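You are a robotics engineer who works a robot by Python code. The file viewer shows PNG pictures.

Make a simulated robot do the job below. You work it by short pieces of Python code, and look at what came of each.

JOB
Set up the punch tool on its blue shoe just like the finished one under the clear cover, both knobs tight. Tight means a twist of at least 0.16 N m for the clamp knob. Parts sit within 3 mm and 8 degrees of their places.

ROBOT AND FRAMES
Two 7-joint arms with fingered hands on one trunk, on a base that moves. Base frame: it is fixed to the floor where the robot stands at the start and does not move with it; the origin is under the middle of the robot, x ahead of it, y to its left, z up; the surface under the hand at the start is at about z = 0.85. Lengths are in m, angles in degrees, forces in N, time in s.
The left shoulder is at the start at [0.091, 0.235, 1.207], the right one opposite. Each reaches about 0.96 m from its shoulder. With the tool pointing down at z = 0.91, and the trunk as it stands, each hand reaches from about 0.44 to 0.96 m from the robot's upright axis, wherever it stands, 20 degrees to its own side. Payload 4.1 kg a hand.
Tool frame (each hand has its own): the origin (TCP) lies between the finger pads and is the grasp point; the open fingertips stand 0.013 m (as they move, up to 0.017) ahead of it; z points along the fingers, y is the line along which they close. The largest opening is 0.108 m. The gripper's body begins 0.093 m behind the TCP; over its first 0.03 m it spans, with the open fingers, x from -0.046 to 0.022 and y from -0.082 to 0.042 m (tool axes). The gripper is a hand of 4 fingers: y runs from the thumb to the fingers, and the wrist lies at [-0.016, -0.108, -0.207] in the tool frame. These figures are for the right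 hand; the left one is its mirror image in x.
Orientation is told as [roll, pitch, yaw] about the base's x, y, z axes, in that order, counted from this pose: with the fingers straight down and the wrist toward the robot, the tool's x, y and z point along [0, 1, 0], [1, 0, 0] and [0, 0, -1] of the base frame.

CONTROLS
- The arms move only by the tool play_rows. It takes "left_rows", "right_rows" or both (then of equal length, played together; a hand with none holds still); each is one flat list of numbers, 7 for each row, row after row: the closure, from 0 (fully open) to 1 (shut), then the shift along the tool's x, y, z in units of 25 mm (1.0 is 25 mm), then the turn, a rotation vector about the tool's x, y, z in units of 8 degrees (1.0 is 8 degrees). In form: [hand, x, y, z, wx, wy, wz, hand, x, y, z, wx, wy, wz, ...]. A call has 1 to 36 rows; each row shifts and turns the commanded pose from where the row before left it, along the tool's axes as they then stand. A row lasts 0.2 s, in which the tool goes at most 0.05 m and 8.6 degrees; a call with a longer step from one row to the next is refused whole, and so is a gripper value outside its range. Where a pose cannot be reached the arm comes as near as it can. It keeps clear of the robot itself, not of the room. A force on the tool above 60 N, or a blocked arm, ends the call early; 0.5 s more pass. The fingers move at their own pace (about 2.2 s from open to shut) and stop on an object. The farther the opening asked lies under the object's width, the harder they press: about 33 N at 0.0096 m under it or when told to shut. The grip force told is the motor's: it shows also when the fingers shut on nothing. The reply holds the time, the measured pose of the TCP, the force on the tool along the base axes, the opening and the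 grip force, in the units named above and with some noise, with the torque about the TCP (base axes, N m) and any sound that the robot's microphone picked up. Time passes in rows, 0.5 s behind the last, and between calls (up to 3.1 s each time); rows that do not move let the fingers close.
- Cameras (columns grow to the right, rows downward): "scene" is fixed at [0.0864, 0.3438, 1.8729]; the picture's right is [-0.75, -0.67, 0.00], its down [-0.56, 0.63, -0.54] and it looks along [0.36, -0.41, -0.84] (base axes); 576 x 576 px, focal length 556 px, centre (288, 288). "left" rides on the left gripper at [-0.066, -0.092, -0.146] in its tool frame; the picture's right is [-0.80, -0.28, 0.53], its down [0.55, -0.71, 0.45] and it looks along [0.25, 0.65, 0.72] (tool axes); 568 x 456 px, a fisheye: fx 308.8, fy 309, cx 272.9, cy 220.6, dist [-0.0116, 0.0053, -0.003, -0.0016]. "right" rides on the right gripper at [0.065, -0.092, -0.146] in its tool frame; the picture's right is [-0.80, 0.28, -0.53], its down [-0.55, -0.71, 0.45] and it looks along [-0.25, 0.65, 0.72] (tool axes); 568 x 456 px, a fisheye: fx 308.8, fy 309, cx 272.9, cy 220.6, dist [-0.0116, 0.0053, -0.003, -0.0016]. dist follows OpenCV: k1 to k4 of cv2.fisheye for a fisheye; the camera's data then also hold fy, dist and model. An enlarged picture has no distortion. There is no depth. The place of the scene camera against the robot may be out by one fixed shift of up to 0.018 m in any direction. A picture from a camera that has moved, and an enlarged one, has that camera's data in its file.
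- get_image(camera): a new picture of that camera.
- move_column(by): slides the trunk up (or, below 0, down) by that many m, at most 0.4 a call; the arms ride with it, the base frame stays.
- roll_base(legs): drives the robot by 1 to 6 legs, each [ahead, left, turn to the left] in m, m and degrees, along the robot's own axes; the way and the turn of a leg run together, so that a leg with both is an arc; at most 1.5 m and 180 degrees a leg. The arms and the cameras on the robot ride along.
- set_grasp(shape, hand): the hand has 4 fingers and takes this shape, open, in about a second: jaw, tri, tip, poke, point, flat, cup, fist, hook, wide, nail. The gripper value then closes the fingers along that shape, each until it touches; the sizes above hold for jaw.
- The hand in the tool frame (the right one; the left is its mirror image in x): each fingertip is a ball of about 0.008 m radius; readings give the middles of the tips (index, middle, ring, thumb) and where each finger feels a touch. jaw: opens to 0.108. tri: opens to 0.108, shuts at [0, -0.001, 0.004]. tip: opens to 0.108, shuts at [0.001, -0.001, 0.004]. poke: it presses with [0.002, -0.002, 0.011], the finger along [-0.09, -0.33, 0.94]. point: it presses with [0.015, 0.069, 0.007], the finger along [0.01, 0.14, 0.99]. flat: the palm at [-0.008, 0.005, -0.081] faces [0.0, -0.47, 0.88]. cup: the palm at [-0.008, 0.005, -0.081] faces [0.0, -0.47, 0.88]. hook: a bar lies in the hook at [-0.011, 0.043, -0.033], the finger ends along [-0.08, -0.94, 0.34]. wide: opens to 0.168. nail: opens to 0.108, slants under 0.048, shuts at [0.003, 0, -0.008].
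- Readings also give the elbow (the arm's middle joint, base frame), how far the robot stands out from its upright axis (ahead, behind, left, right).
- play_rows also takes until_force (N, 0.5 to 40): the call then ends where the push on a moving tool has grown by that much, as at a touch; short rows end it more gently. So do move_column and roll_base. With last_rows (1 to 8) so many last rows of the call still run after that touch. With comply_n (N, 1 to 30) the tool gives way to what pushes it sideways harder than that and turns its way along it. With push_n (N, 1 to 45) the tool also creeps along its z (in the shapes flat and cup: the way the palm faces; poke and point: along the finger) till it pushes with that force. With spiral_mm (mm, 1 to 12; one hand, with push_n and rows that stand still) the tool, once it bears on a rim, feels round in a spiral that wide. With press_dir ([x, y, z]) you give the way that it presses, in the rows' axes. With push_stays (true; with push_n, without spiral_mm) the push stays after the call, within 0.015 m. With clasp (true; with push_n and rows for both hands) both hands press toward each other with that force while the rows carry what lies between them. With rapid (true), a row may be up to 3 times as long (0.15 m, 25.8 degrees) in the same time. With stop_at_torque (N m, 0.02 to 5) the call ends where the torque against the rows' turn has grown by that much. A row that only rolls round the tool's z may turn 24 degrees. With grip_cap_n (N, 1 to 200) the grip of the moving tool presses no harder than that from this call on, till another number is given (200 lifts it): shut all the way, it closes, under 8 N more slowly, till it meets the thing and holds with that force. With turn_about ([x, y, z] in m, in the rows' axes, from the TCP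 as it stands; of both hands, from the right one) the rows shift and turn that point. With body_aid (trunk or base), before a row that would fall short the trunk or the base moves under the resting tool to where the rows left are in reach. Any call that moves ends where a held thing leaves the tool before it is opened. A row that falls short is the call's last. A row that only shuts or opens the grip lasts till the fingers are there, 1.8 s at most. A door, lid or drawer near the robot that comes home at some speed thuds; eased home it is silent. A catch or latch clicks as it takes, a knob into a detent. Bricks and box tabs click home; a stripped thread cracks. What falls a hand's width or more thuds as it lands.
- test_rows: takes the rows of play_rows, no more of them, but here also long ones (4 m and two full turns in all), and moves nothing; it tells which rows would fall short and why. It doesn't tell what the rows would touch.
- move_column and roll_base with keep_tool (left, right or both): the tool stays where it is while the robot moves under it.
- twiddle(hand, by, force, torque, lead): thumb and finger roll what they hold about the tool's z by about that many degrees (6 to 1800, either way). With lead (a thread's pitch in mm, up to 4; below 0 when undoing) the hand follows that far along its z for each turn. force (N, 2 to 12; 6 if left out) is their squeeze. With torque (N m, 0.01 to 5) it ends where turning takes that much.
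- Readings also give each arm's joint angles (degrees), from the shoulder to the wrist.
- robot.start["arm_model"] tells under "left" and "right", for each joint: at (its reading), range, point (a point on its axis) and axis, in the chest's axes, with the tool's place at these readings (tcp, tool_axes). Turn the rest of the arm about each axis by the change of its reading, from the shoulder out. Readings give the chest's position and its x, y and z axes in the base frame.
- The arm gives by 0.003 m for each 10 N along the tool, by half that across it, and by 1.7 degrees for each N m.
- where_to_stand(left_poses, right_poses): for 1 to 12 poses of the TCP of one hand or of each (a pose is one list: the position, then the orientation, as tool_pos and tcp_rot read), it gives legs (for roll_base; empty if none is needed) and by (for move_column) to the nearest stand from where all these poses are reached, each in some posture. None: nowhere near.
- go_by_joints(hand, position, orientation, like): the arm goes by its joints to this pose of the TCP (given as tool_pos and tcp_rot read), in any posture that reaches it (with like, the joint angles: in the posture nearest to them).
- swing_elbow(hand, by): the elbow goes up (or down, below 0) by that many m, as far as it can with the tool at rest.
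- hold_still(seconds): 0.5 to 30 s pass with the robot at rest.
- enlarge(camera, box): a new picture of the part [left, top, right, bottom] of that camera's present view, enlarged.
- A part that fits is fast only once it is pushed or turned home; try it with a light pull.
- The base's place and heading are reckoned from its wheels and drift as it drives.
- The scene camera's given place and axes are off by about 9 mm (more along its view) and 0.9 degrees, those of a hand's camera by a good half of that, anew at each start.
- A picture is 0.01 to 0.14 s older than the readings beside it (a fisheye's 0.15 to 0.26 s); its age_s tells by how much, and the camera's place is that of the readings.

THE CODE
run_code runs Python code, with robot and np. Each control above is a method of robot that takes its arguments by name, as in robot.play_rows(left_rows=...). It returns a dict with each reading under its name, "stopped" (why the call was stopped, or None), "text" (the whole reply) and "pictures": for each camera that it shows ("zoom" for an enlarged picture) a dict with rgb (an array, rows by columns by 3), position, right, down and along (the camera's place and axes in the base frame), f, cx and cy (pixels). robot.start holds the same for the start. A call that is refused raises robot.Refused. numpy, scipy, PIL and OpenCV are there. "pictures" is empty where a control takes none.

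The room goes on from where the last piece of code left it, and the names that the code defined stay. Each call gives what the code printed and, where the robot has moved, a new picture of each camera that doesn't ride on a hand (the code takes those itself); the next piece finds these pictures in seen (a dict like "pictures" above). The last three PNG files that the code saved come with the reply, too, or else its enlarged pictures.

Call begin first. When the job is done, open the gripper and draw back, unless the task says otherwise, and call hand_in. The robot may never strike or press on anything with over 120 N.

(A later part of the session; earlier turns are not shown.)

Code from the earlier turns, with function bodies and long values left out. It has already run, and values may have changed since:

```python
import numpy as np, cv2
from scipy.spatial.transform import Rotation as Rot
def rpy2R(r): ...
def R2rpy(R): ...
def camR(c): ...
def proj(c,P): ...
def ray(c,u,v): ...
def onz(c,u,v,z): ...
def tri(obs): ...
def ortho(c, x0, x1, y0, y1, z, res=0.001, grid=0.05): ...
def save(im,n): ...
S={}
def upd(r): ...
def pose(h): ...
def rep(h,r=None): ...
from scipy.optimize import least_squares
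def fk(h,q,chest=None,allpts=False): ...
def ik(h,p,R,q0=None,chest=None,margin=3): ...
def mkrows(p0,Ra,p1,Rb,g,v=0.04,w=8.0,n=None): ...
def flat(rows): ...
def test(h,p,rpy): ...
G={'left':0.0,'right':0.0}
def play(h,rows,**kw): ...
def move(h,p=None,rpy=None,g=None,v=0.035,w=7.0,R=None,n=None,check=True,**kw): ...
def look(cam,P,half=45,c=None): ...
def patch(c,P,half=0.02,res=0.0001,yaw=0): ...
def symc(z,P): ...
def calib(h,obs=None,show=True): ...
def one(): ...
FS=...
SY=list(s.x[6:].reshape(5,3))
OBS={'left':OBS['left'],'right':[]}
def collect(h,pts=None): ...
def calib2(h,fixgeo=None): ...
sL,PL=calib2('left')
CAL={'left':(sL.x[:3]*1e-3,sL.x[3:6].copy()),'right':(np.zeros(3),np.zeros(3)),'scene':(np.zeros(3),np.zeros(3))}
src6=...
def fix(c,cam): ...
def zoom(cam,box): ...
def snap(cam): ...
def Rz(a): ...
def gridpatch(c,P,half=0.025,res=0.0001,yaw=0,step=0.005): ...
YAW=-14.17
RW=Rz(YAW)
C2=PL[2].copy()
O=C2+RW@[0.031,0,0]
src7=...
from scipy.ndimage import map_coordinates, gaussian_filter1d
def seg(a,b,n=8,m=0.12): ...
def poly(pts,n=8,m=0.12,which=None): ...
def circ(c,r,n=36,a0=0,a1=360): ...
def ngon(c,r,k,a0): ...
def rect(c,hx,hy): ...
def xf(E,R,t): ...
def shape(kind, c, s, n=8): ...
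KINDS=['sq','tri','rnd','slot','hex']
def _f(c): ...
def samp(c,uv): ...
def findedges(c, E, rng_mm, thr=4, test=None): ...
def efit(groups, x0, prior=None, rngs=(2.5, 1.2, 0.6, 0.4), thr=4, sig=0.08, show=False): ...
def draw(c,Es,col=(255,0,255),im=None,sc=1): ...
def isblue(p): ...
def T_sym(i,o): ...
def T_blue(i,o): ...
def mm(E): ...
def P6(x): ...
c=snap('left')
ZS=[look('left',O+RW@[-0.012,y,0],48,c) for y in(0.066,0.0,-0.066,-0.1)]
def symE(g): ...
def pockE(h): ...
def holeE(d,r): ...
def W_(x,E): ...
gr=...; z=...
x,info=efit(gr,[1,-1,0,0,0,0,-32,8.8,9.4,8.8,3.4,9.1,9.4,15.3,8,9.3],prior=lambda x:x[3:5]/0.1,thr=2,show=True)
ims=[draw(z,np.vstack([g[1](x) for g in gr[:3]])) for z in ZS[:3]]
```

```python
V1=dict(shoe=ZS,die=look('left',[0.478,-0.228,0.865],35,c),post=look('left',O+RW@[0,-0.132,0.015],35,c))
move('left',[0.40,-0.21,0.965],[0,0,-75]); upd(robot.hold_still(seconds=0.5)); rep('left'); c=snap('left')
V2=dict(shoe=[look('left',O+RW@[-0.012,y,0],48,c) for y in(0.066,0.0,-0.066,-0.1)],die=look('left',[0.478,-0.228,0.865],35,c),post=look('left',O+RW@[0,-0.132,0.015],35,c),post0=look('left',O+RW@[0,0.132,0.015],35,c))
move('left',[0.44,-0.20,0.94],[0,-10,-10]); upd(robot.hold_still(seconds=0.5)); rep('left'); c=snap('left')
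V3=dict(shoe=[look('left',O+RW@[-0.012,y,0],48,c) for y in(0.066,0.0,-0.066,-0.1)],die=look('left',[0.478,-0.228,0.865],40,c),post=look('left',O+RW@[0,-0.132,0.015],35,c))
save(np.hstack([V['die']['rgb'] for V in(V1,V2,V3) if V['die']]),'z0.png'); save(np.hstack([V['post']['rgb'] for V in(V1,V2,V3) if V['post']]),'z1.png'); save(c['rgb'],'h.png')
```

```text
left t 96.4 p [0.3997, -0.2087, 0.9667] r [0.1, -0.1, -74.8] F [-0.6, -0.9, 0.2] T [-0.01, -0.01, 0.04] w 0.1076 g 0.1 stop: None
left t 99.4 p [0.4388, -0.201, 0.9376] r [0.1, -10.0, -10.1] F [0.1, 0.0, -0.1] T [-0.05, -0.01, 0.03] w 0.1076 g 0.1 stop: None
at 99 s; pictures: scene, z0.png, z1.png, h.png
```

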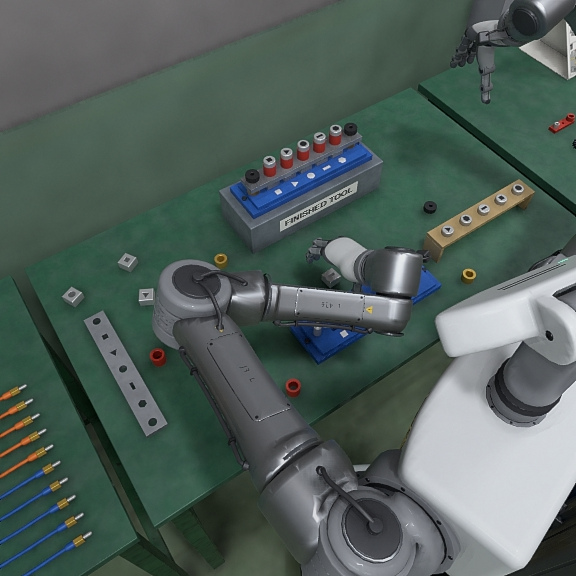

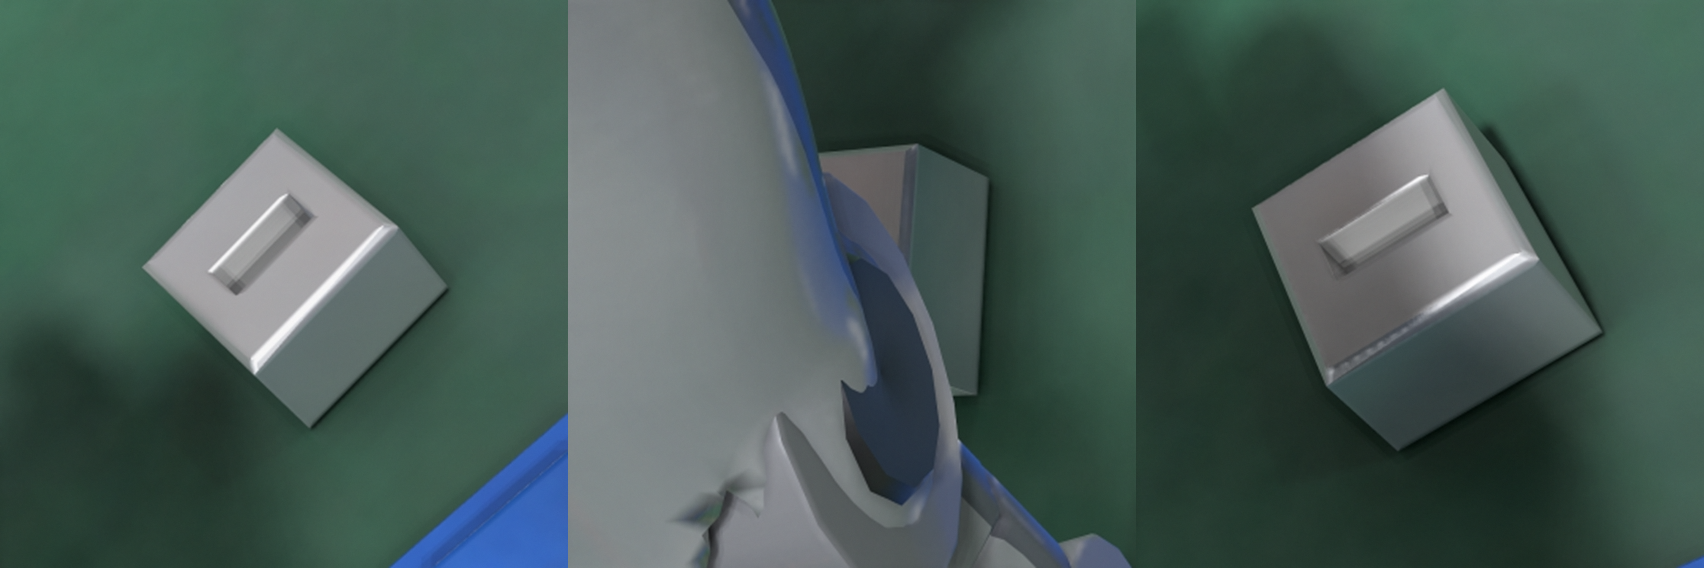

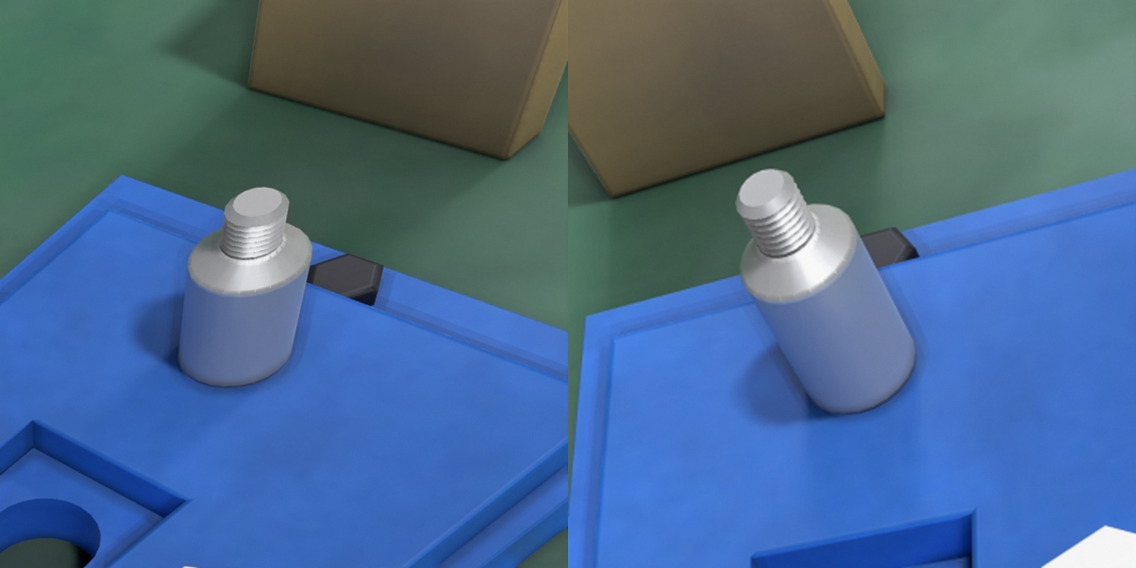

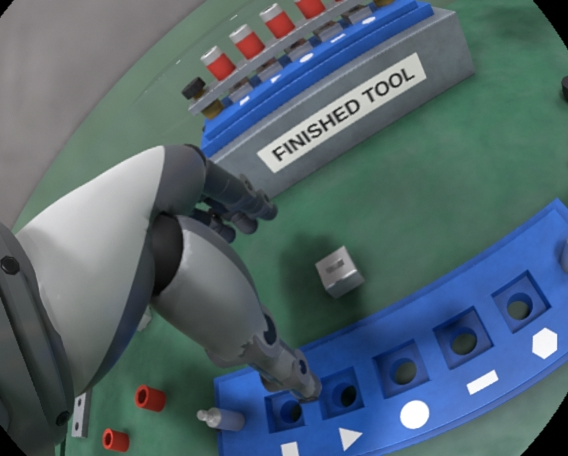

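```python
def symE(g,zs=0): return np.vstack([shape(k,[g[0],88-44*i,zs],s) for i,(k,s) in enumerate(zip(KINDS,[g[1],g[2],g[3],(g[4],g[5]),g[6]]))])
g0=[-32,8.97,9.7,8.88,3.47,9.23,9.47]
gr=[];x0=[]
for k,V in enumerate((V1,V2,V3)):
    zs_=[z for z in V['shoe'] if z]
    xx,inf=efit([(z,lambda x:W_(x,symE(g0)),T_sym) for z in zs_],[1,-1,0,0,0,0],prior=lambda x:np.r_[x[3:5]/0.05,x[2]/2],show=True); x0+=list(xx)
    for z in zs_:
        gr+=[(z,lambda x,k=k:W_(x[6*k:],symE(x[18:25],x[28])),T_sym),(z,lambda x,k=k:W_(x[6*k:],pockE(x[25])),T_blue),(z,lambda x,k=k:W_(x[6*k:],holeE(x[26],x[27])),None)]
x,info=efit(gr,x0+g0+[15.37,9.4,9.4,0.2],prior=lambda x:np.r_[x[3:5],x[9:11],x[15:17]]/0.05,rngs=(0.8,0.5,0.3),thr=2,show=True)
```

```text
[ 1.2623 -0.9283  0.0518  0.0468  0.0157 -0.044 ] {'n': 264, 'inl': 264, 'med': 0.020397046370666944, 'sd': array([0.0128, 0.0103, 0.0453, 0.0282, 0.0488, 0.0106])}
[ 1.4615  0.9779  0.3412 -0.0171  0.007  -0.015 ] {'n': 219, 'inl': 219, 'med': 0.02163541716770286, 'sd': array([0.0117, 0.012 , 0.0501, 0.0289, 0.0492, 0.0093])}
[ 0.7309  0.0386 -0.0246  0.0502  0.0122  0.0055] {'n': 234, 'inl': 234, 'med': 0.019422518036441332, 'sd': array([0.0084, 0.0107, 0.0406, 0.0259, 0.0495, 0.0074])}
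[  1.3163  -0.9344  -0.3941   0.0411   0.0248  -0.0484   1.5217   0.9981  -0.0748   0.0237   0.0437  -0.003    0.7883   0.0449  -0.3863   0.0179   0.0167
   0.0053 -32.0633   8.9614   9.6845   8.8672   3.4501   9.2218   9.4359  15.3091   9.6292   9.4153   0.4362] {'n': 2250, 'inl': 2154, 'med': 0.023936011382633304, 'sd': array([0.0109, 0.0069, 0.0276, 0.0165, 0.0323, 0.0068, 0.01  , 0.0069, 0.0295, 0.017 , 0.0323, 0.006 , 0.0078, 0.007 , 0.0243, 0.0153, 0.0327, 0.0047, 0.0082,
       0.0123, 0.0167, 0.009 , 0.008 , 0.0088, 0.007 , 0.0049, 0.0189, 0.0032, 0.0249])}
at 99 s; pictures: none, as the robot has not moved
```

```python
GS=list(x[18:25]); 
src8=r'''
SYME=mm(symE(GS,0.43)); POCKE=mm(pockE(15.31)); HOLEE=mm(holeE(9.63,9.415))
def toW(c,T):
    if c is None: return None
    c=dict(c); R,t=T; c['position']=R@c['position']+t
    for k in('right','down','along'): c[k]=R@c[k]
    return c
def fitshoe(zs,T0,rngs=(2.5,1.0,0.5,0.3),pock=(),ptilt=0.06,pz=1.0):
    zw=[toW(z,T0) for z in zs if z]
    def F(E): return lambda x: xf(E,*P6(x))
    gr=[(z,F(SYME),T_sym) for z in zw]
    x,inf=efit(gr,np.zeros(6),prior=lambda x:np.r_[x[3:5]/ptilt,x[5]/0.3,x[2]/pz,x[:2]/3],rngs=rngs)
    if len(pock):
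        E=np.vstack([mm(circ([0,88-44*i,-9.63],9.415)) for i in pock])
        x,inf=efit(gr+[(z,F(E),None) for z in zw],x,prior=lambda x:np.r_[x[3:5]/ptilt,x[5]/0.3,x[2]/pz,x[:2]/3],rngs=(0.4,0.3))
    R,t=P6(x); return (R.T@T0[0],R.T@(T0[1]-t)),x,inf
TL={}; CW={}
def loc(h,show=True,ys=(0.066,0,-0.066),half=52,**kw):
    c=snap(h); cw=toW(c,TW)
    zs=[look(h,np.array([-0.025,y,0]),half,cw) for y in ys]
    if not any(zs): TL[h]=TW; CW[h]=cw; print('no shoe in view'); return TW
    T,x,inf=fitshoe(zs,TW,**kw)
    if show: print('loc',h,np.round(x,2),'n',inf['n'],inf['inl'],'med',round(inf['med'],3),'sdz',np.round(inf['sd'][2],2))
    TL[h]=T; CW[h]=toW(c,T); return T
def noloc(h):
    TL[h]=TW; CW[h]=toW(snap(h),TW); return CW[h]
def view(h,P,half=45): return toW(look(h,np.array(P)*1e-3,half,CW[h]),TL[h])
def poseW(h,T=None):
    R,t=T or TL.get(h,TW); p,Rt=pose(h); return (R@p+t)*1e3,R@Rt
def w2b(P): return TW[0].T@(np.array(P,float)*1e-3-TW[1])
def b2w(p): return (TW[0]@np.array(p)+TW[1])*1e3
def moveW(h,P=None,rpy=None,**kw):
    return move(h,None if P is None else w2b(P),R=None if rpy is None else TW[0].T@rpy2R(rpy),**kw)
def prism(pts,z0,z1,R,t,campos,n=8,m=0.1,parts='tvb'):
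    # visible edges (mm, local) of a convex prism with ccw outline pts
    cp=R.T@(campos-t)*1e3; k=len(pts); P=[np.array([p[0],p[1],0.]) for p in pts]; E=[]
    fr=[]
    for i in range(k):
        d=P[(i+1)%k]-P[i]; nn=np.array([d[1],-d[0],0]); nn/=np.linalg.norm(nn); v=cp-P[i]; fr.append(nn@v/np.linalg.norm(v)>0.03)
    Z0,Z1=np.array([0,0,z0]),np.array([0,0,z1])
    for i in range(k):
        a,b=P[i],P[(i+1)%k]
        if 't' in parts and not fr[i]: E.append(seg(a+Z1,b+Z1,n,m))
        if 'f' in parts and fr[i]: E.append(seg(a+Z1,b+Z1,n,m))
        if 'b' in parts and fr[i]: E.append(seg(b+Z0,a+Z0,n,m))
        if 'v' in parts and fr[i]!=fr[i-1]: E.append(seg(a+Z0,a+Z1,n,m) if fr[i-1] else seg(a+Z1,a+Z0,n,m))
    return np.vstack(E)
'''
exec(src8)
O=C2+RW@[0.03206,0,-0.00043]; TW=(RW.T,-RW.T@O); print(O)
Ts=[]
for V in(V1,V2,V3):
    T,xx,inf=fitshoe(V['shoe'],TW,pock=range(5)); Ts.append(T); print(xx,inf['n'],inf['inl'])
d1,d3=toW(V1['die'],Ts[0]),toW(V3['die'],Ts[2])
cor=[tri([(d1,*a),(d3,b[0]-1136,b[1])]) for a,b in[((277,128),(1444,88)),((143,267),(1252,208)),((257,375),(1329,386)),((398,229),(1538,260)),((447,288),(1603,333)),((311,428),(1398,450))]]
for P,e in cor: print(P*1e3,e)
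p1,p2=toW(V1['post'],Ts[0]),toW(V2['post'],Ts[1])
print('tip',tri([(p1,256,202),(p2,763-568,189)]))
```

```text
[ 0.3758 -0.2251  0.8753]
[ 0.2567 -0.927   0.055   0.0343  0.0435 -0.0492] 556 556
[ 0.4611  0.996   0.3498 -0.0014  0.0315 -0.0088] 482 482
[-0.2756  0.0418  0.0228  0.0252  0.0039  0.0034] 504 504
[118.2236   7.3507  -4.9415] [array([0.1, 0.1]), array([-0.1, -0.1])]
[115.1782  37.092   -4.3766] [array([-0.2, -0.2]), array([0.2, 0.2])]
[85.4467 34.383  -4.8881] [array([-0.3, -0.2]), array([0.3, 0.4])]
[88.6061  5.0468 -5.4737] [array([-0.2, -0.2]), array([0.2, 0.3])]
[ 88.7695   4.9733 -25.2553] [array([0.6, 0.4]), array([-0.7, -0.7])]
[ 85.4441  34.512  -24.0592] [array([-0.5, -0.3]), array([0.4, 0.5])]
tip (array([-0.0002, -0.1317,  0.0409]), [array([0.4, 0.7]), array([-1. , -0.4])])
at 99 s; pictures: none, as the robot has not moved
```

```python
def isgrey(p): return (abs(p[...,0]-p[...,1])<0.12*p[...,1]+5)
def dieE(x,cam,a=None,H=20,parts='tvb',n=8):
    R,t=P6(x); return xf(mm(prism(rect([0,0,0],a,a),-H,0,R,t,cam['position'],n=n,parts=parts)),R,t)
gr=[(d,lambda x,d=d:dieE([x[0],x[1],x[2],0,0,x[3]],d,x[4],x[5]),None) for d in(d1,d3)]
xd,inf=efit(gr,[101.9,20.9,-5,5.5,14.9,20],rngs=(0.8,0.5,0.3),show=True)
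save(np.hstack([draw(g[0],g[1](xd)) for g in gr]),'z0.png')
moveW('left',[90,20,110],[0,0,0])
upd(robot.set_grasp(shape='tri',hand='left')); G['left']=0
TRI=[]
ims=[]
for g in(0,0.3,0.5,0.6,0.7,0.8,0.9):
    play('left',[[g,0,0,0,0,0,0]]); print(g,S['left_gripper_width'],S['left_fingertips']); TRI.append((g,S['left_gripper_width'],S['left_fingertips']))
    if g in(0.5,0.7,0.9): ims.append(zoom('left',[190,190,370,370])['rgb'])
save(np.hstack(ims),'z1.png')
```

```text
[101.8168  21.0323  -4.7459   4.8436  15.0115  19.4875] {'n': 96, 'inl': 95, 'med': 0.017199878501782118, 'sd': array([0.069 , 0.0172, 0.0924, 0.0646, 0.0131, 0.0659])}
0 0.1052 [[-0.0101, 0.0605, 0.004], [0.0105, 0.0615, 0.0029], [0.0278, -0.0086, -0.0596], [0.0071, -0.0616, 0.0022]]
0.3 0.076 [[-0.0086, 0.0449, 0.004], [0.0101, 0.0454, 0.0043], [0.0278, -0.0086, -0.0596], [0.0048, -0.0446, 0.003]]
0.5 0.053 [[-0.009, 0.0346, 0.0038], [0.0102, 0.033, 0.0039], [0.0278, -0.0086, -0.0596], [0.0026, -0.0354, 0.0025]]
0.6 0.042 [[-0.0084, 0.0272, 0.0041], [0.0098, 0.0281, 0.0043], [0.0268, -0.0079, -0.061], [0.0024, -0.0247, 0.0024]]
0.7 0.0301 [[-0.0091, 0.0232, 0.004], [0.0092, 0.0234, 0.0036], [0.027, -0.0081, -0.0599], [0.0014, -0.0235, 0.0031]]
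0.8 0.021 [[-0.0097, 0.0184, 0.0039], [0.0096, 0.0178, 0.004], [0.027, -0.0081, -0.0599], [-0.0003, -0.0167, 0.0033]]
0.9 0.0091 [[-0.0096, 0.0137, 0.005], [0.0086, 0.0128, 0.004], [0.0265, -0.0073, -0.0601], [0.0003, -0.0139, 0.0036]]
at 108 s; pictures: scene, z0.png, z1.png
```

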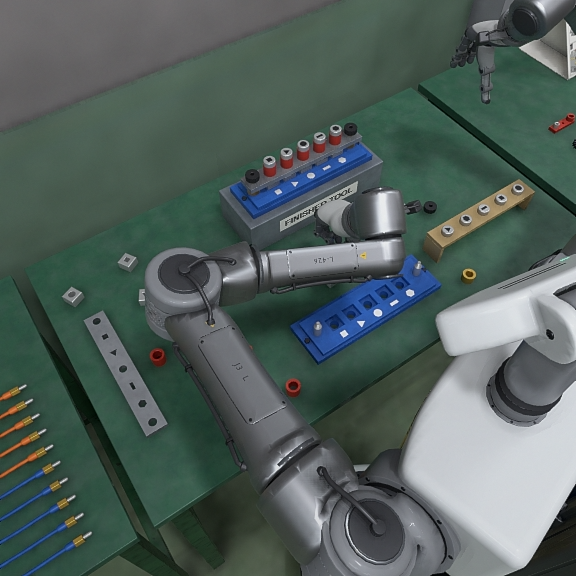

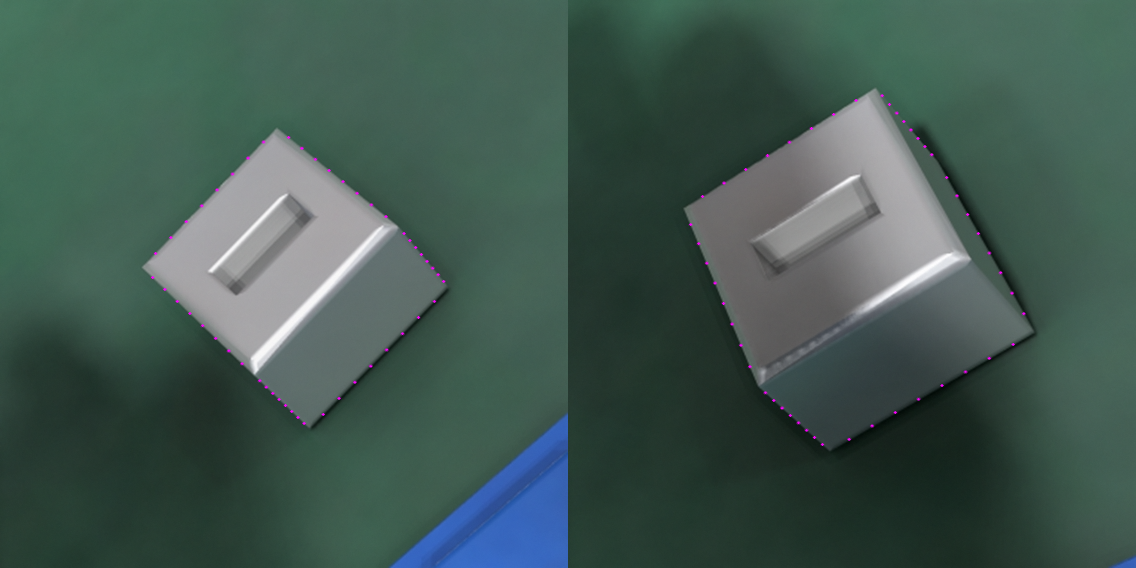

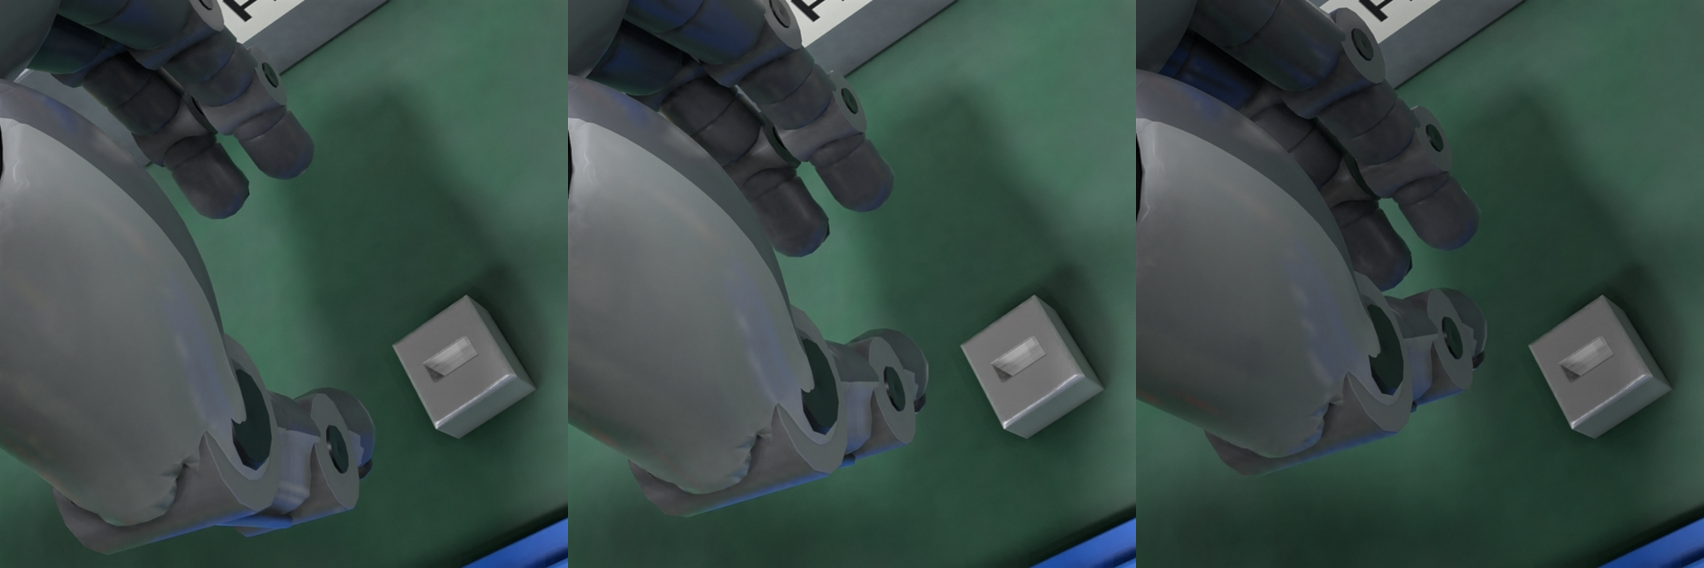

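```python
src9=r'''
def nudge(h,d=(0,0,0),rv=(0,0,0),g=None,n=None,v=0.02,w=6.0,about=None,wait=0,**kw):
    # relative move of the commanded pose; d in mm and rv in degrees, both in shoe axes; about = point (mm, from the TCP, shoe axes)
    P,R=poseW(h,TW); dR=Rot.from_rotvec(np.radians(rv)).as_matrix(); d=np.array(d,float)
    if about is not None: d=d+np.array(about)-dR@np.array(about)
    g=G[h] if g is None else g
    rows=mkrows(np.zeros(3),R,d*1e-3,dR@R,g,v,w,n)+[[g,0,0,0,0,0,0]]*wait
    return play(h,rows,**kw)
def grip(h,g,wait=0,**kw): return play(h,[[g,0,0,0,0,0,0]]*(1+wait),**kw)
def repW(h):
    P,R=poseW(h); print(h,'t',S['clock'],'W',np.round(P,1),np.round(R2rpy(R),2),'F',np.round(TW[0]@S[h+'_contact_force'],1),'T',np.round(TW[0]@S[h+'_ft_torque'],2),'w',S[h+'_gripper_width'],'g',S[h+'_gripper_force'],'stop:',S.get('stopped'))
def goto(h,P,rpy,T=None,**kw):
    # relative move that takes the true pose (last loc) to the wanted one
    P0,Ra=poseW(h,T); return nudge(h,np.array(P)-P0,np.degrees(Rot.from_matrix(rpy2R(rpy)@Ra.T).as_rotvec()),**kw)
'''
exec(src9)
grip('left',0.57)
moveW('left',[101.8,21,25],[0,0,4.84]); upd(robot.hold_still(seconds=0.5)); loc('left'); repW('left')
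z=view('left',[101.8,21,0],70); 
save(draw(z,dieE([*xd[:3],0,0,xd[3]],z,15,19.5)),'z0.png'); save(CW['left']['rgb'],'h.png')
```

```text
loc left [-0.52 -0.6   0.4   0.   -0.02 -0.03] n 82 82 med 0.015 sdz 0.1
left t 111.4 W [100.9  24.3  24.1] [ 0.2  -0.08  4.8 ] F [ 0.1 -0.3 -0.7] T [-0.01 -0.   -0.02] w 0.0445 g 0.1 stop: None
at 111 s; pictures: scene, z0.png, h.png
```

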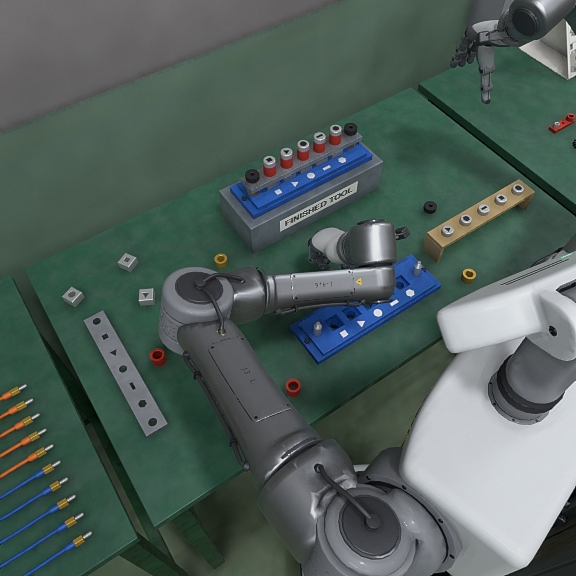

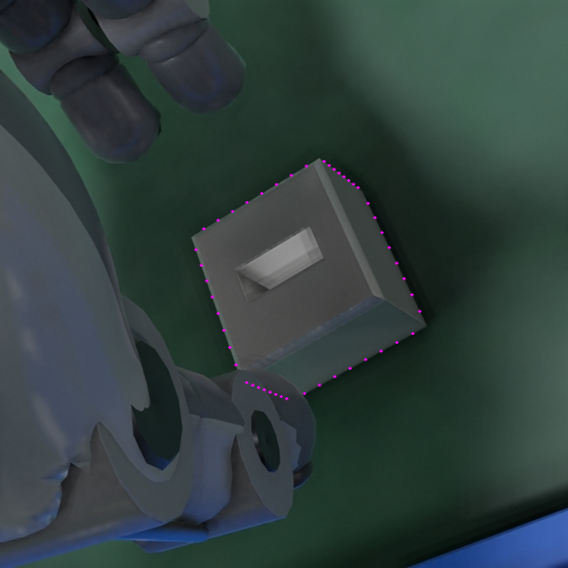

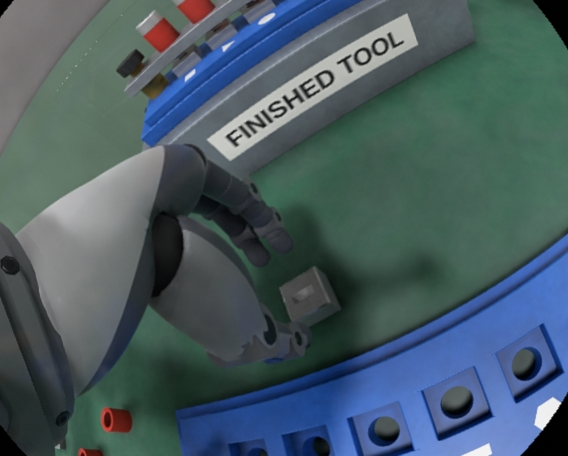

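```python
goto('left',[101.8,21,10],[0,0,4.84],wait=1); loc('left',pock=range(5)); repW('left')
goto('left',[101.8,21,-5.5],[0,0,4.84],until_force=5,v=0.005); loc('left',pock=range(5)); repW('left')
print(S['left_fingertips'])
z=view('left',[101.8,21,-10],70); save(draw(z,dieE([*xd[:3],0,0,xd[3]],z,15,19.5)),'z0.png')
z=look('scene',w2b([101.8,21,0]),48); save(z['rgb'],'z1.png')
```

```text
loc left [-0.65  0.06  0.28 -0.   -0.02  0.  ] n 150 150 med 0.026 sdz 0.07
left t 112.2 W [101.4  19.7  11.3] [ 0.21 -0.08  4.77] F [0.1 0.  0.4] T [-0.01  0.01 -0.03] w 0.0445 g 0.0 stop: None
loc left [-0.59  0.85 -1.93 -0.   -0.   -0.03] n 142 142 med 0.031 sdz 0.07
left t 113.4 W [102.2  20.4  -3.7] [-0.2  0.2  4.9] F [-1.  -0.1 -0.3] T [0.02 0.   0.  ] w 0.0445 g 0.0 stop: None
[[-0.0097, 0.0299, 0.0048], [0.0091, 0.0314, 0.0048], [0.0266, -0.0081, -0.0597], [0.0028, -0.0319, 0.0025]]
at 113 s; pictures: scene, z0.png, z1.png
```

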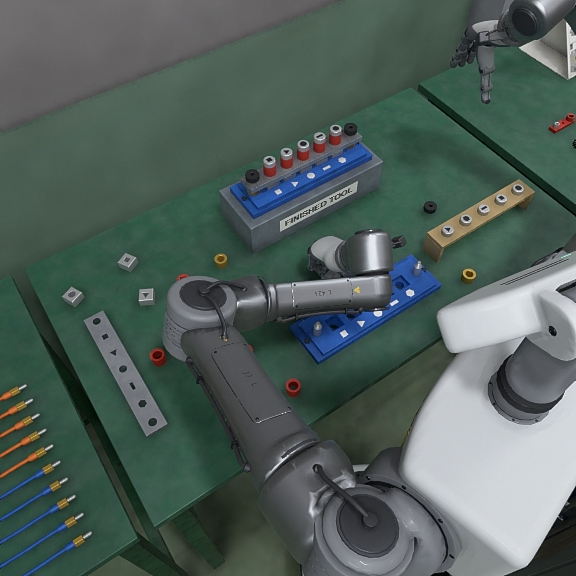

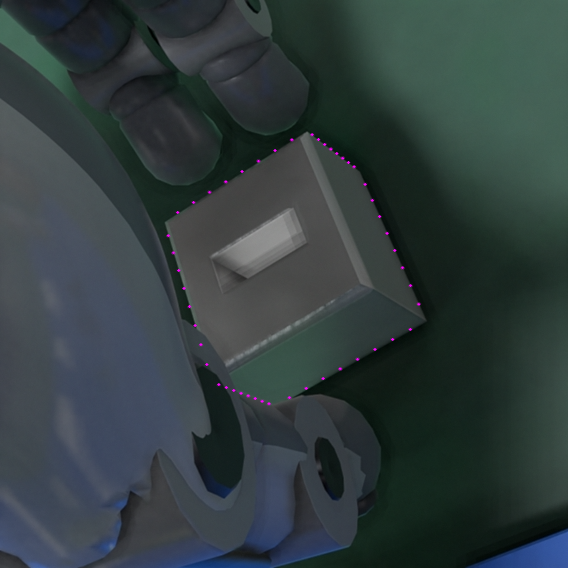

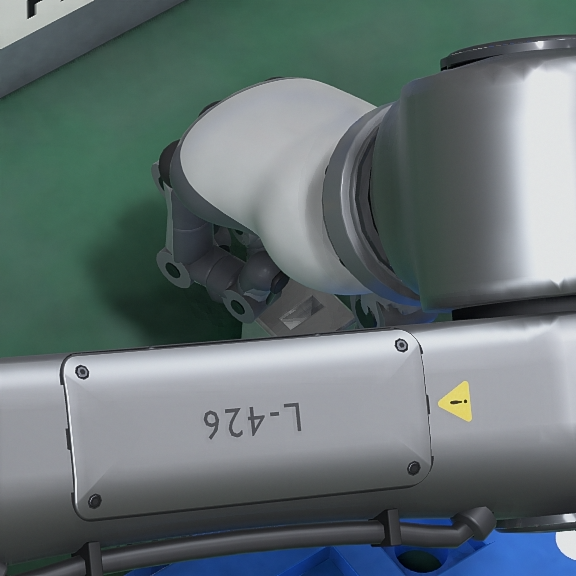

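```python
def still(t=0.5): return upd(robot.hold_still(seconds=t))
still(); loc('left',pock=range(5)); repW('left')
goto('left',[101.8,21,-6],[0,0,4.84]); still(); loc('left',pock=range(5)); repW('left')
r=grip('left',0.85,wait=2,grip_cap_n=12); print(r['text'])
still(); loc('left',pock=range(5)); repW('left')
z=view('left',[101.8,21,-10],60)
xx,inf=efit([(z,lambda x:dieE(x,z,15,19.6),None)],[*xd[:3],0,0,xd[3]],prior=lambda x:np.r_[x[3:5]/2,(x[2]-xd[2])/0.5],rngs=(2,1,0.5,0.3),thr=2,show=True)
save(draw(z,dieE(xx,z,15,19.6)),'z0.png')
```

```text
loc left [-0.15  1.15 -0.65 -0.   -0.   -0.05] n 140 140 med 0.028 sdz 0.07
left t 113.9 W [101.5  19.9  -4.9] [-0.2   0.2   4.82] F [-0.5 -0.1 -0.4] T [-0.    0.01  0.03] w 0.0445 g 0.2 stop: None
loc left [-0.57  0.27  0.67 -0.   -0.   -0.02] n 139 139 med 0.028 sdz 0.07
left t 114.9 W [103.2  24.   -6.5] [-0.2  -0.4   4.79] F [0.8 0.3 0. ] T [ 0.   -0.01  0.02] w 0.0445 g 0.0 stop: None
clock: 116.8
left_tool_pos: [0.4812, -0.2268, 0.8692]
left_tcp_rot: [-0.2, -0.4, -9.4]
left_contact_force: [0.0, 0.2, 1.2]
left_mean force: [0.0, -0.2, 0.18]
left_ft_torque: [-0.01, -0.02, 0.01]
left_gripper_width: 0.0242
left_gripper_force: 12.1
left_shape: tri
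left_fingertips: [[-0.0096, 0.0178, 0.005], [0.0095, 0.0193, 0.0041], [0.027, -0.0062, -0.0703], [0.0006, -0.0219, 0.003]]
left_touch: [[-0.0087, 0.0144, 0.0041], [0.0091, 0.0141, 0.0038], -, [0.0009, -0.0161, 0.003]]
left_joint angles: [86.8, 4.7, -95.6, 105.2, 42.2, -86.5, 117.5]
left_elbow: [0.4592, 0.1308, 1.154]
right_tool_pos: [0.4578, -0.6197, 1.163]
right_tcp_rot: [-0.2, 0.0, -34.9]
right_contact_force: [-0.5, -0.3, -0.1]
right_mean force: [0.23, -0.01, 0.04]
right_ft_torque: [0.01, -0.01, 0.0]
right_gripper_width: 0.1077
right_gripper_force: 0.0
right_shape: jaw
right_fingertips: [[0.0095, 0.0617, 0.004], [-0.0099, 0.0624, 0.0037], [-0.0282, 0.0619, 0.0001], [-0.0067, -0.0606, 0.0016]]
right_joint angles: [-5.2, 87.7, 41.7, 97.7, -110.8, 96.4, -148.0]
right_elbow: [0.0832, -0.6238, 1.1955]
left joints allow a turn about the tool's z of: [100.0, -80.0]
trunk travel left (down, up): [-0.7, 0.24]
robot x, y, heading: [0.0, 0.0013, -0.1]
stands out: [0.543, 0.289, 0.312, 0.701]
chest position: [0.0035, -0.0048, 1.1912]
chest axes: [[1.0, 0.0, -0.0031], [0.0, 1.0, 0.0031], [0.0031, -0.0031, 1.0]]
loc left [-0.61  0.21  0.63 -0.   -0.   -0.02] n 139 139 med 0.028 sdz 0.07
left t 117.3 W [103.2  24.   -6.7] [-0.2  -0.4   4.79] F [-0.6 -0.4 -0.3] T [0.02 0.   0.01] w 0.0242 g 11.8 stop: None
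[100.7341  21.1026  -4.759   -0.0481  -0.2561   3.8429] {'n': 34, 'inl': 31, 'med': 0.02959830758035766, 'sd': array([0.139 , 0.1075, 0.1674, 0.318 , 0.5879, 0.1992])}
at 117 s; pictures: scene, z0.png
```

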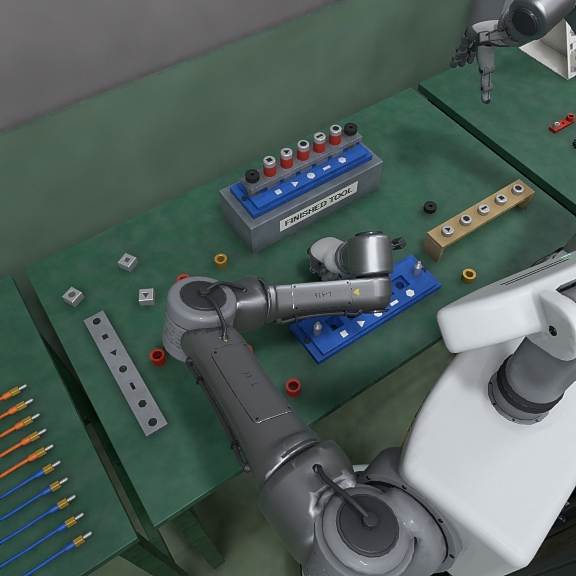

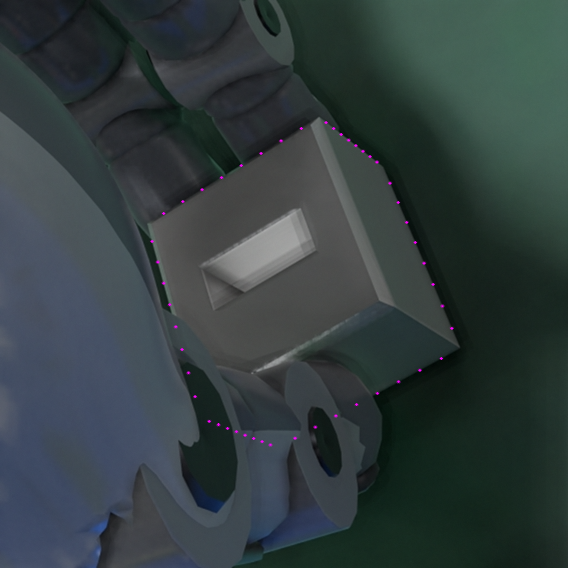

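```python
P,R=poseW('left'); Rd,td=P6(xx); HD=(R.T@Rd,R.T@(td*1e3-P)); print('die in tool',HD[1])
nudge('left',[0,0,60],v=0.012)
moveW('left',[2.5,-41,45],[0,0,1]); still(); loc('left',pock=(0,1,4)); repW('left')
def step_test(d,n=1):
    P0,Ra=poseW('left'); nudge('left',d); still(); loc('left',pock=(4,),show=False); P1,Rb=poseW('left')
    print(d,'->',np.round(P1-P0,2),np.round(np.degrees(Rot.from_matrix(Rb@Ra.T).as_rotvec()),2),S['left_joint angles'],S['chest position'])
for d in [(0,0.3,0)]*4+[(0,-0.3,0)]*4+[(0.3,0,0)]*3+[(-0.3,0,0)]*3+[(0,0,-1)]*3+[(0,0,0)]: step_test(d)
save(CW['left']['rgb'],'h.png')
```

```text
die in tool [-2.6929 -2.6582 -1.967 ]
loc left [ 0.02 -1.04  0.02  0.    0.02 -0.02] n 258 256 med 0.019 sdz 0.04
left t 120.6 W [ -0.5 -37.7  43.2] [ 0.3  -0.02  1.09] F [-0.   0.8 -1.1] T [ 0.01  0.   -0.01] w 0.0237 g 11.6 stop: None
(0, 0.3, 0) -> [ 1.21 -0.59  0.54] [-0.09 -0.05  0.02] [98.1, -2.8, -91.1, 114.4, 52.7, -93.6, 127.9] [0.0034, -0.003, 1.1826]
(0, 0.3, 0) -> [ 1.01 -0.04 -0.34] [ 0.09  0.03 -0.08] [100.4, -2.4, -91.2, 114.7, 54.3, -92.1, 128.8] [0.0032, -0.0051, 1.177]
(0, 0.3, 0) -> [ 0.51  0.08 -0.1 ] [-0.  0. -0.] [101.5, -2.4, -92.0, 114.6, 54.8, -90.8, 129.6] [0.0036, -0.0033, 1.179]
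(0, 0.3, 0) -> [-0.44  0.37  0.29] [0.06 0.01 0.07] [104.3, -1.8, -92.2, 115.2, 56.7, -89.0, 130.6] [0.0032, -0.0042, 1.1711]
(0, -0.3, 0) -> [-1.02 -0.18 -1.88] [-0.09 -0.04  0.03] [104.9, -1.9, -93.2, 115.1, 56.7, -87.9, 131.4] [0.0038, -0.0036, 1.1763]
(0, -0.3, 0) -> [-0.54 -1.63  1.85] [-0.03  0.06 -0.01] [104.9, -2.1, -93.2, 114.9, 56.7, -87.9, 131.4] [0.0038, -0.0036, 1.1763]
(0, -0.3, 0) -> [-0.25 -0.98  0.86] [ 0.01 -0.02  0.1 ] [105.0, -2.2, -93.1, 114.8, 56.8, -88.0, 131.3] [0.0038, -0.0037, 1.1763]
(0, -0.3, 0) -> [ 2.66 -0.19 -1.01] [0.1  0.   0.04] [105.0, -2.2, -93.0, 114.7, 56.9, -88.0, 131.2] [0.0038, -0.0036, 1.1763]
(0.3, 0, 0) -> [-0.18 -0.71  1.88] [-0.16 -0.   -0.03] [105.1, -2.2, -92.9, 114.7, 56.9, -87.9, 131.1] [0.0038, -0.0036, 1.1763]
(0.3, 0, 0) -> [-0.03 -0.01 -0.04] [ 0.1  0.  -0. ] [105.0, -2.2, -92.9, 114.7, 56.9, -87.9, 131.1] [0.0038, -0.0036, 1.1763]
(0.3, 0, 0) -> [ 1.16 -0.84 -0.95] [ 0.02 -0.03 -0.04] [105.0, -2.3, -92.9, 114.5, 56.9, -87.9, 131.1] [0.0038, -0.0037, 1.1763]
(-0.3, 0, 0) -> [0.15 0.03 0.02] [-0. -0.  0.] [105.0, -2.3, -92.9, 114.5, 56.9, -87.9, 131.1] [0.0038, -0.0037, 1.1763]
(-0.3, 0, 0) -> [-0.02 -0.01 -0.02] [ 0. -0. -0.] [105.0, -2.3, -92.9, 114.5, 56.9, -87.9, 131.1] [0.0038, -0.0036, 1.1763]
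(-0.3, 0, 0) -> [ 0.03 -0.1   0.01] [-0.  0. -0.] [105.0, -2.3, -92.9, 114.5, 56.9, -87.9, 131.1] [0.0038, -0.0037, 1.1763]
(0, 0, -1) -> [-2.21  1.51 -0.71] [-0.03  0.   -0.08] [104.9, -2.3, -93.1, 114.6, 56.7, -87.9, 131.2] [0.0038, -0.0036, 1.1763]
(0, 0, -1) -> [-0.25  0.36 -0.34] [ 0.01 -0.   -0.01] [104.9, -2.2, -93.1, 114.7, 56.7, -87.9, 131.3] [0.0038, -0.0036, 1.1763]
(0, 0, -1) -> [ 0.56 -2.01 -2.59] [0.08 0.02 0.13] [104.8, -2.5, -93.3, 114.5, 56.6, -87.9, 131.3] [0.0038, -0.0037, 1.1763]
(0, 0, 0) -> [-0.01  0.01  0.01] [-0. -0.  0.] [104.8, -2.5, -93.3, 114.5, 56.6, -87.9, 131.3] [0.0038, -0.0037, 1.1763]
at 142 s; pictures: scene, h.png
```

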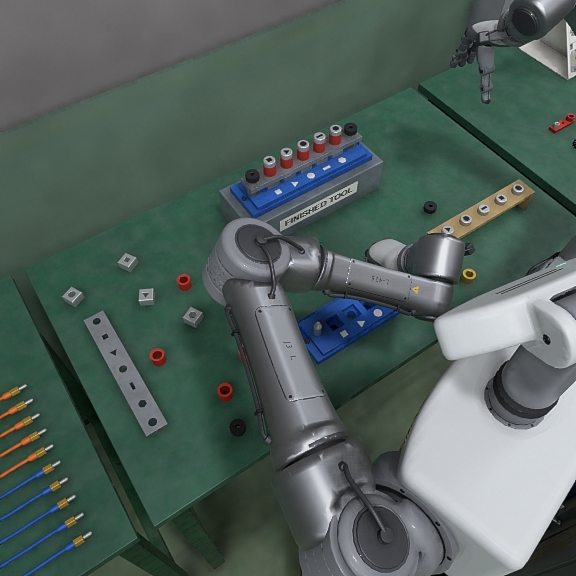

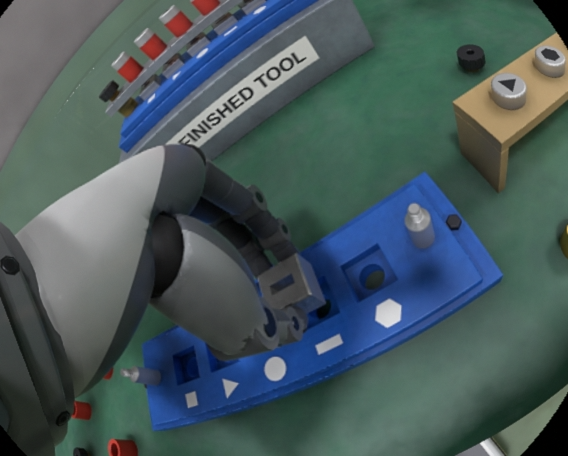

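```python
def held_die(h='left',upd_=True,show=True,sz=0.3):
    global HD
    P,R=poseW(h); R0_=R@HD[0]; t0=P+R@HD[1]; x0=np.r_[t0,Rot.from_matrix(R0_).as_euler('xyz',degrees=True)]
    z=view(h,t0-[0,0,8],50)
    xx,inf=efit([(z,lambda x:dieE(x,z,15,19.6,n=14),None)],x0,prior=lambda x:np.r_[(x[3:5]-x0[3:5])/0.5,(x[2]-x0[2])/sz,(x[:2]-x0[:2])/2,(x[5]-x0[5])/2],rngs=(1.2,0.6,0.3),thr=2)
    Rd,td=P6(xx); bot=td*1e3+Rd@[0,0,-19.6]
    if show: print('die',np.round(xx,2),'shift',np.round(xx-x0,2),'bottom',np.round(bot,2),inf['n'],inf['inl'])
    if upd_: HD=(R.T@Rd,R.T@(td*1e3-P))
    return xx,bot,z
def align(h,xx,bot,target,yaw,**kw):
    Rd,td=P6(xx); rv=np.degrees(Rot.from_matrix(Rz(yaw)@Rd.T).as_rotvec()); P,R=poseW(h)
    return nudge(h,np.array(target)-bot,rv,about=bot-P,**kw)
xx,bot,z=held_die()
align('left',xx,bot,[0,-44,4],0,v=0.005); still(); loc('left',pock=(4,)); repW('left')
xx,bot,z=held_die()
save(draw(z,np.vstack([dieE(xx,z,15,19.6),POCKE])),'z0.png')
```

```text
die [  0.86 -44.86  43.15   0.17   0.31  -0.8 ] shift [ 1.6   0.55  0.53 -0.33  0.2  -1.07] bottom [  0.75 -44.8   23.55] 71 63
loc left [ 0.09 -0.49 -0.56  0.03  0.03  0.06] n 217 215 med 0.008 sdz 0.05
left t 144.2 W [  1.4 -40.3  22.1] [-0.13 -0.43  1.61] F [ 0.7 -0.7 -1.8] T [ 0.01 -0.01  0.01] w 0.0241 g 11.9 stop: None
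die [  0.37 -44.01  24.48  -0.16  -0.11  -0.33] shift [ 0.02 -1.47 -0.12  0.14 -0.01  0.07] bottom [  0.41 -44.06   4.88] 66 64
at 144 s; pictures: scene, z0.png
```

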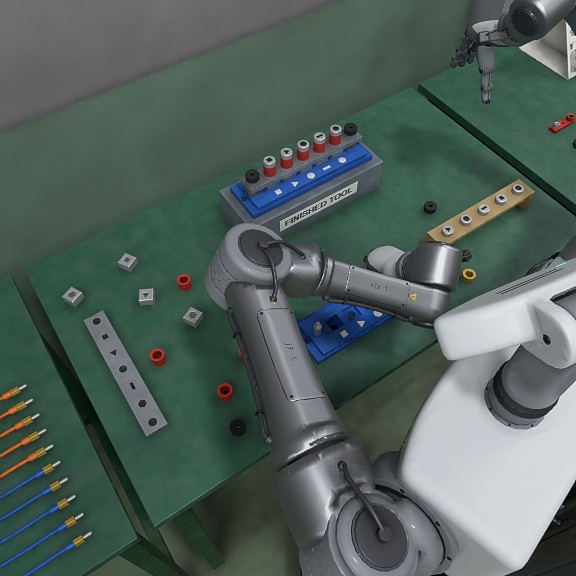

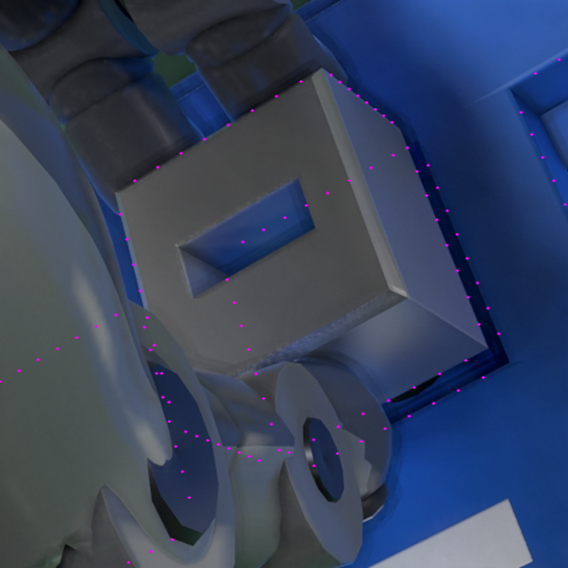

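```python
r=nudge('left',[-0.3,0,-9],[0,0,0.3],v=0.001,until_force=3); repW('left'); still(); loc('left',pock=(4,)); repW('left')
xx,bot,z=held_die()
save(draw(z,np.vstack([dieE(xx,z,15,19.6)])),'z0.png')
```

```text
STOPPED stopped in row 9 (left hand): the force on the tool changed by as much as was asked; the commanded pose now lies on the row's line, as far along as the tool got
left t 146.6 W [  0.6 -40.6  15.6] [-0.13 -0.33  2.21] F [ 1.9 -0.9  0.2] T [-0.04 -0.09 -0.01] w 0.0235 g 11.8 stop: stopped in row 9 (left hand): the force on the tool changed by as much as was asked; the commanded pose now lies on the row's line, as far along as the tool got
loc left [ 0.55 -0.45 -1.   -0.06  0.08 -0.01] n 198 198 med 0.013 sdz 0.05
left t 147.1 W [  0.1 -40.7  16. ] [-0.04 -0.39  2.28] F [ 1.2 -0.8  0. ] T [-0.02 -0.07 -0.04] w 0.0236 g 12.4 stop: None
die [ -0.45 -43.55  16.94   0.48   0.01  -3.22] shift [ 0.39  0.84 -1.41  0.55  0.07 -3.56] bottom [ -0.45 -43.39  -2.66] 59 39
at 147 s; pictures: scene, z0.png
```

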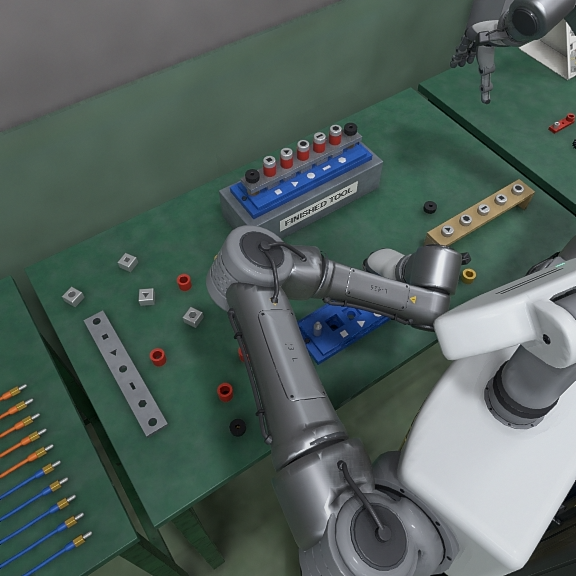

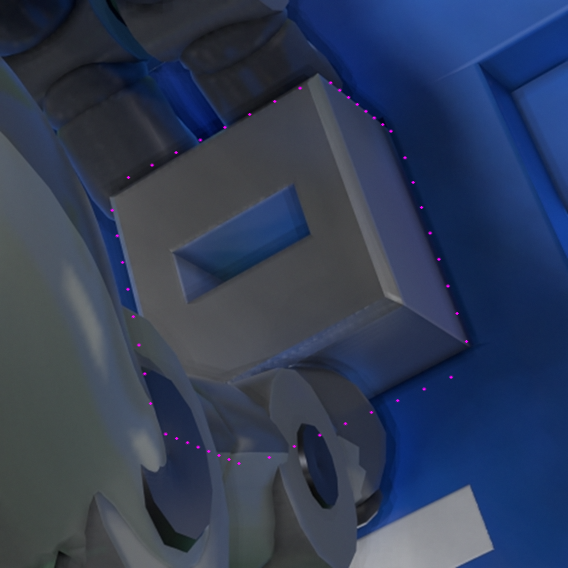

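```python
r=nudge('left',[0,0,-9],v=0.001,until_force=6); repW('left'); still(); loc('left',pock=(4,)); repW('left'); print(S['left_touch'])
def seat_fit(h,i,z0=12,show=True):
    z=view(h,[0,88-44*i,5],50)
    f=lambda x: dieE([x[0],x[1],x[2],0,0,x[3]],z,15,x[2],parts='tvf',n=14)
    best=None
    for zz in(10,12,14,17):
        xx,inf=efit([(z,f,None)],[0,88-44*i,zz,0],prior=lambda x:np.r_[x[0]/0.2,(x[1]-88+44*i)/0.2,x[3]/0.5],rngs=(1.0,0.5,0.3),thr=2)
        if best is None or inf['inl']>best[1]['inl']: best=(xx,inf)
    xx,inf=best
    if show: print('seat',i,np.round(xx,2),inf['n'],inf['inl'])
    return xx,draw(z,f(xx))
xx,im=seat_fit('left',3); save(im,'z0.png')
```

```text
STOPPED stopped in row 5 (left hand): the force on the tool changed by as much as was asked; the commanded pose now lies on the row's line, as far along as the tool got
left t 148.7 W [  0.4 -40.7  15.9] [-0.04 -0.39  2.28] F [ 1.1 -1.  -0.2] T [-0.03 -0.05  0.02] w 0.0237 g 11.8 stop: stopped in row 5 (left hand): the force on the tool changed by as much as was asked; the commanded pose now lies on the row's line, as far along as the tool got
loc left [ 0.56 -0.51 -0.89 -0.07  0.08 -0.03] n 196 196 med 0.014 sdz 0.05
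left t 149.2 W [  0.5 -40.7  15.8] [-0.03 -0.39  2.3 ] F [ 1.1 -0.8  0.4] T [-0.06 -0.06  0.  ] w 0.024 g 11.5 stop: None
[[-0.0094, 0.014, 0.0065], [0.0085, 0.0136, 0.0034], None, [0.0007, -0.0166, 0.0027]]
seat 3 [ -0.12 -43.77  15.98   0.05] 68 59
at 149 s; pictures: scene, z0.png
```

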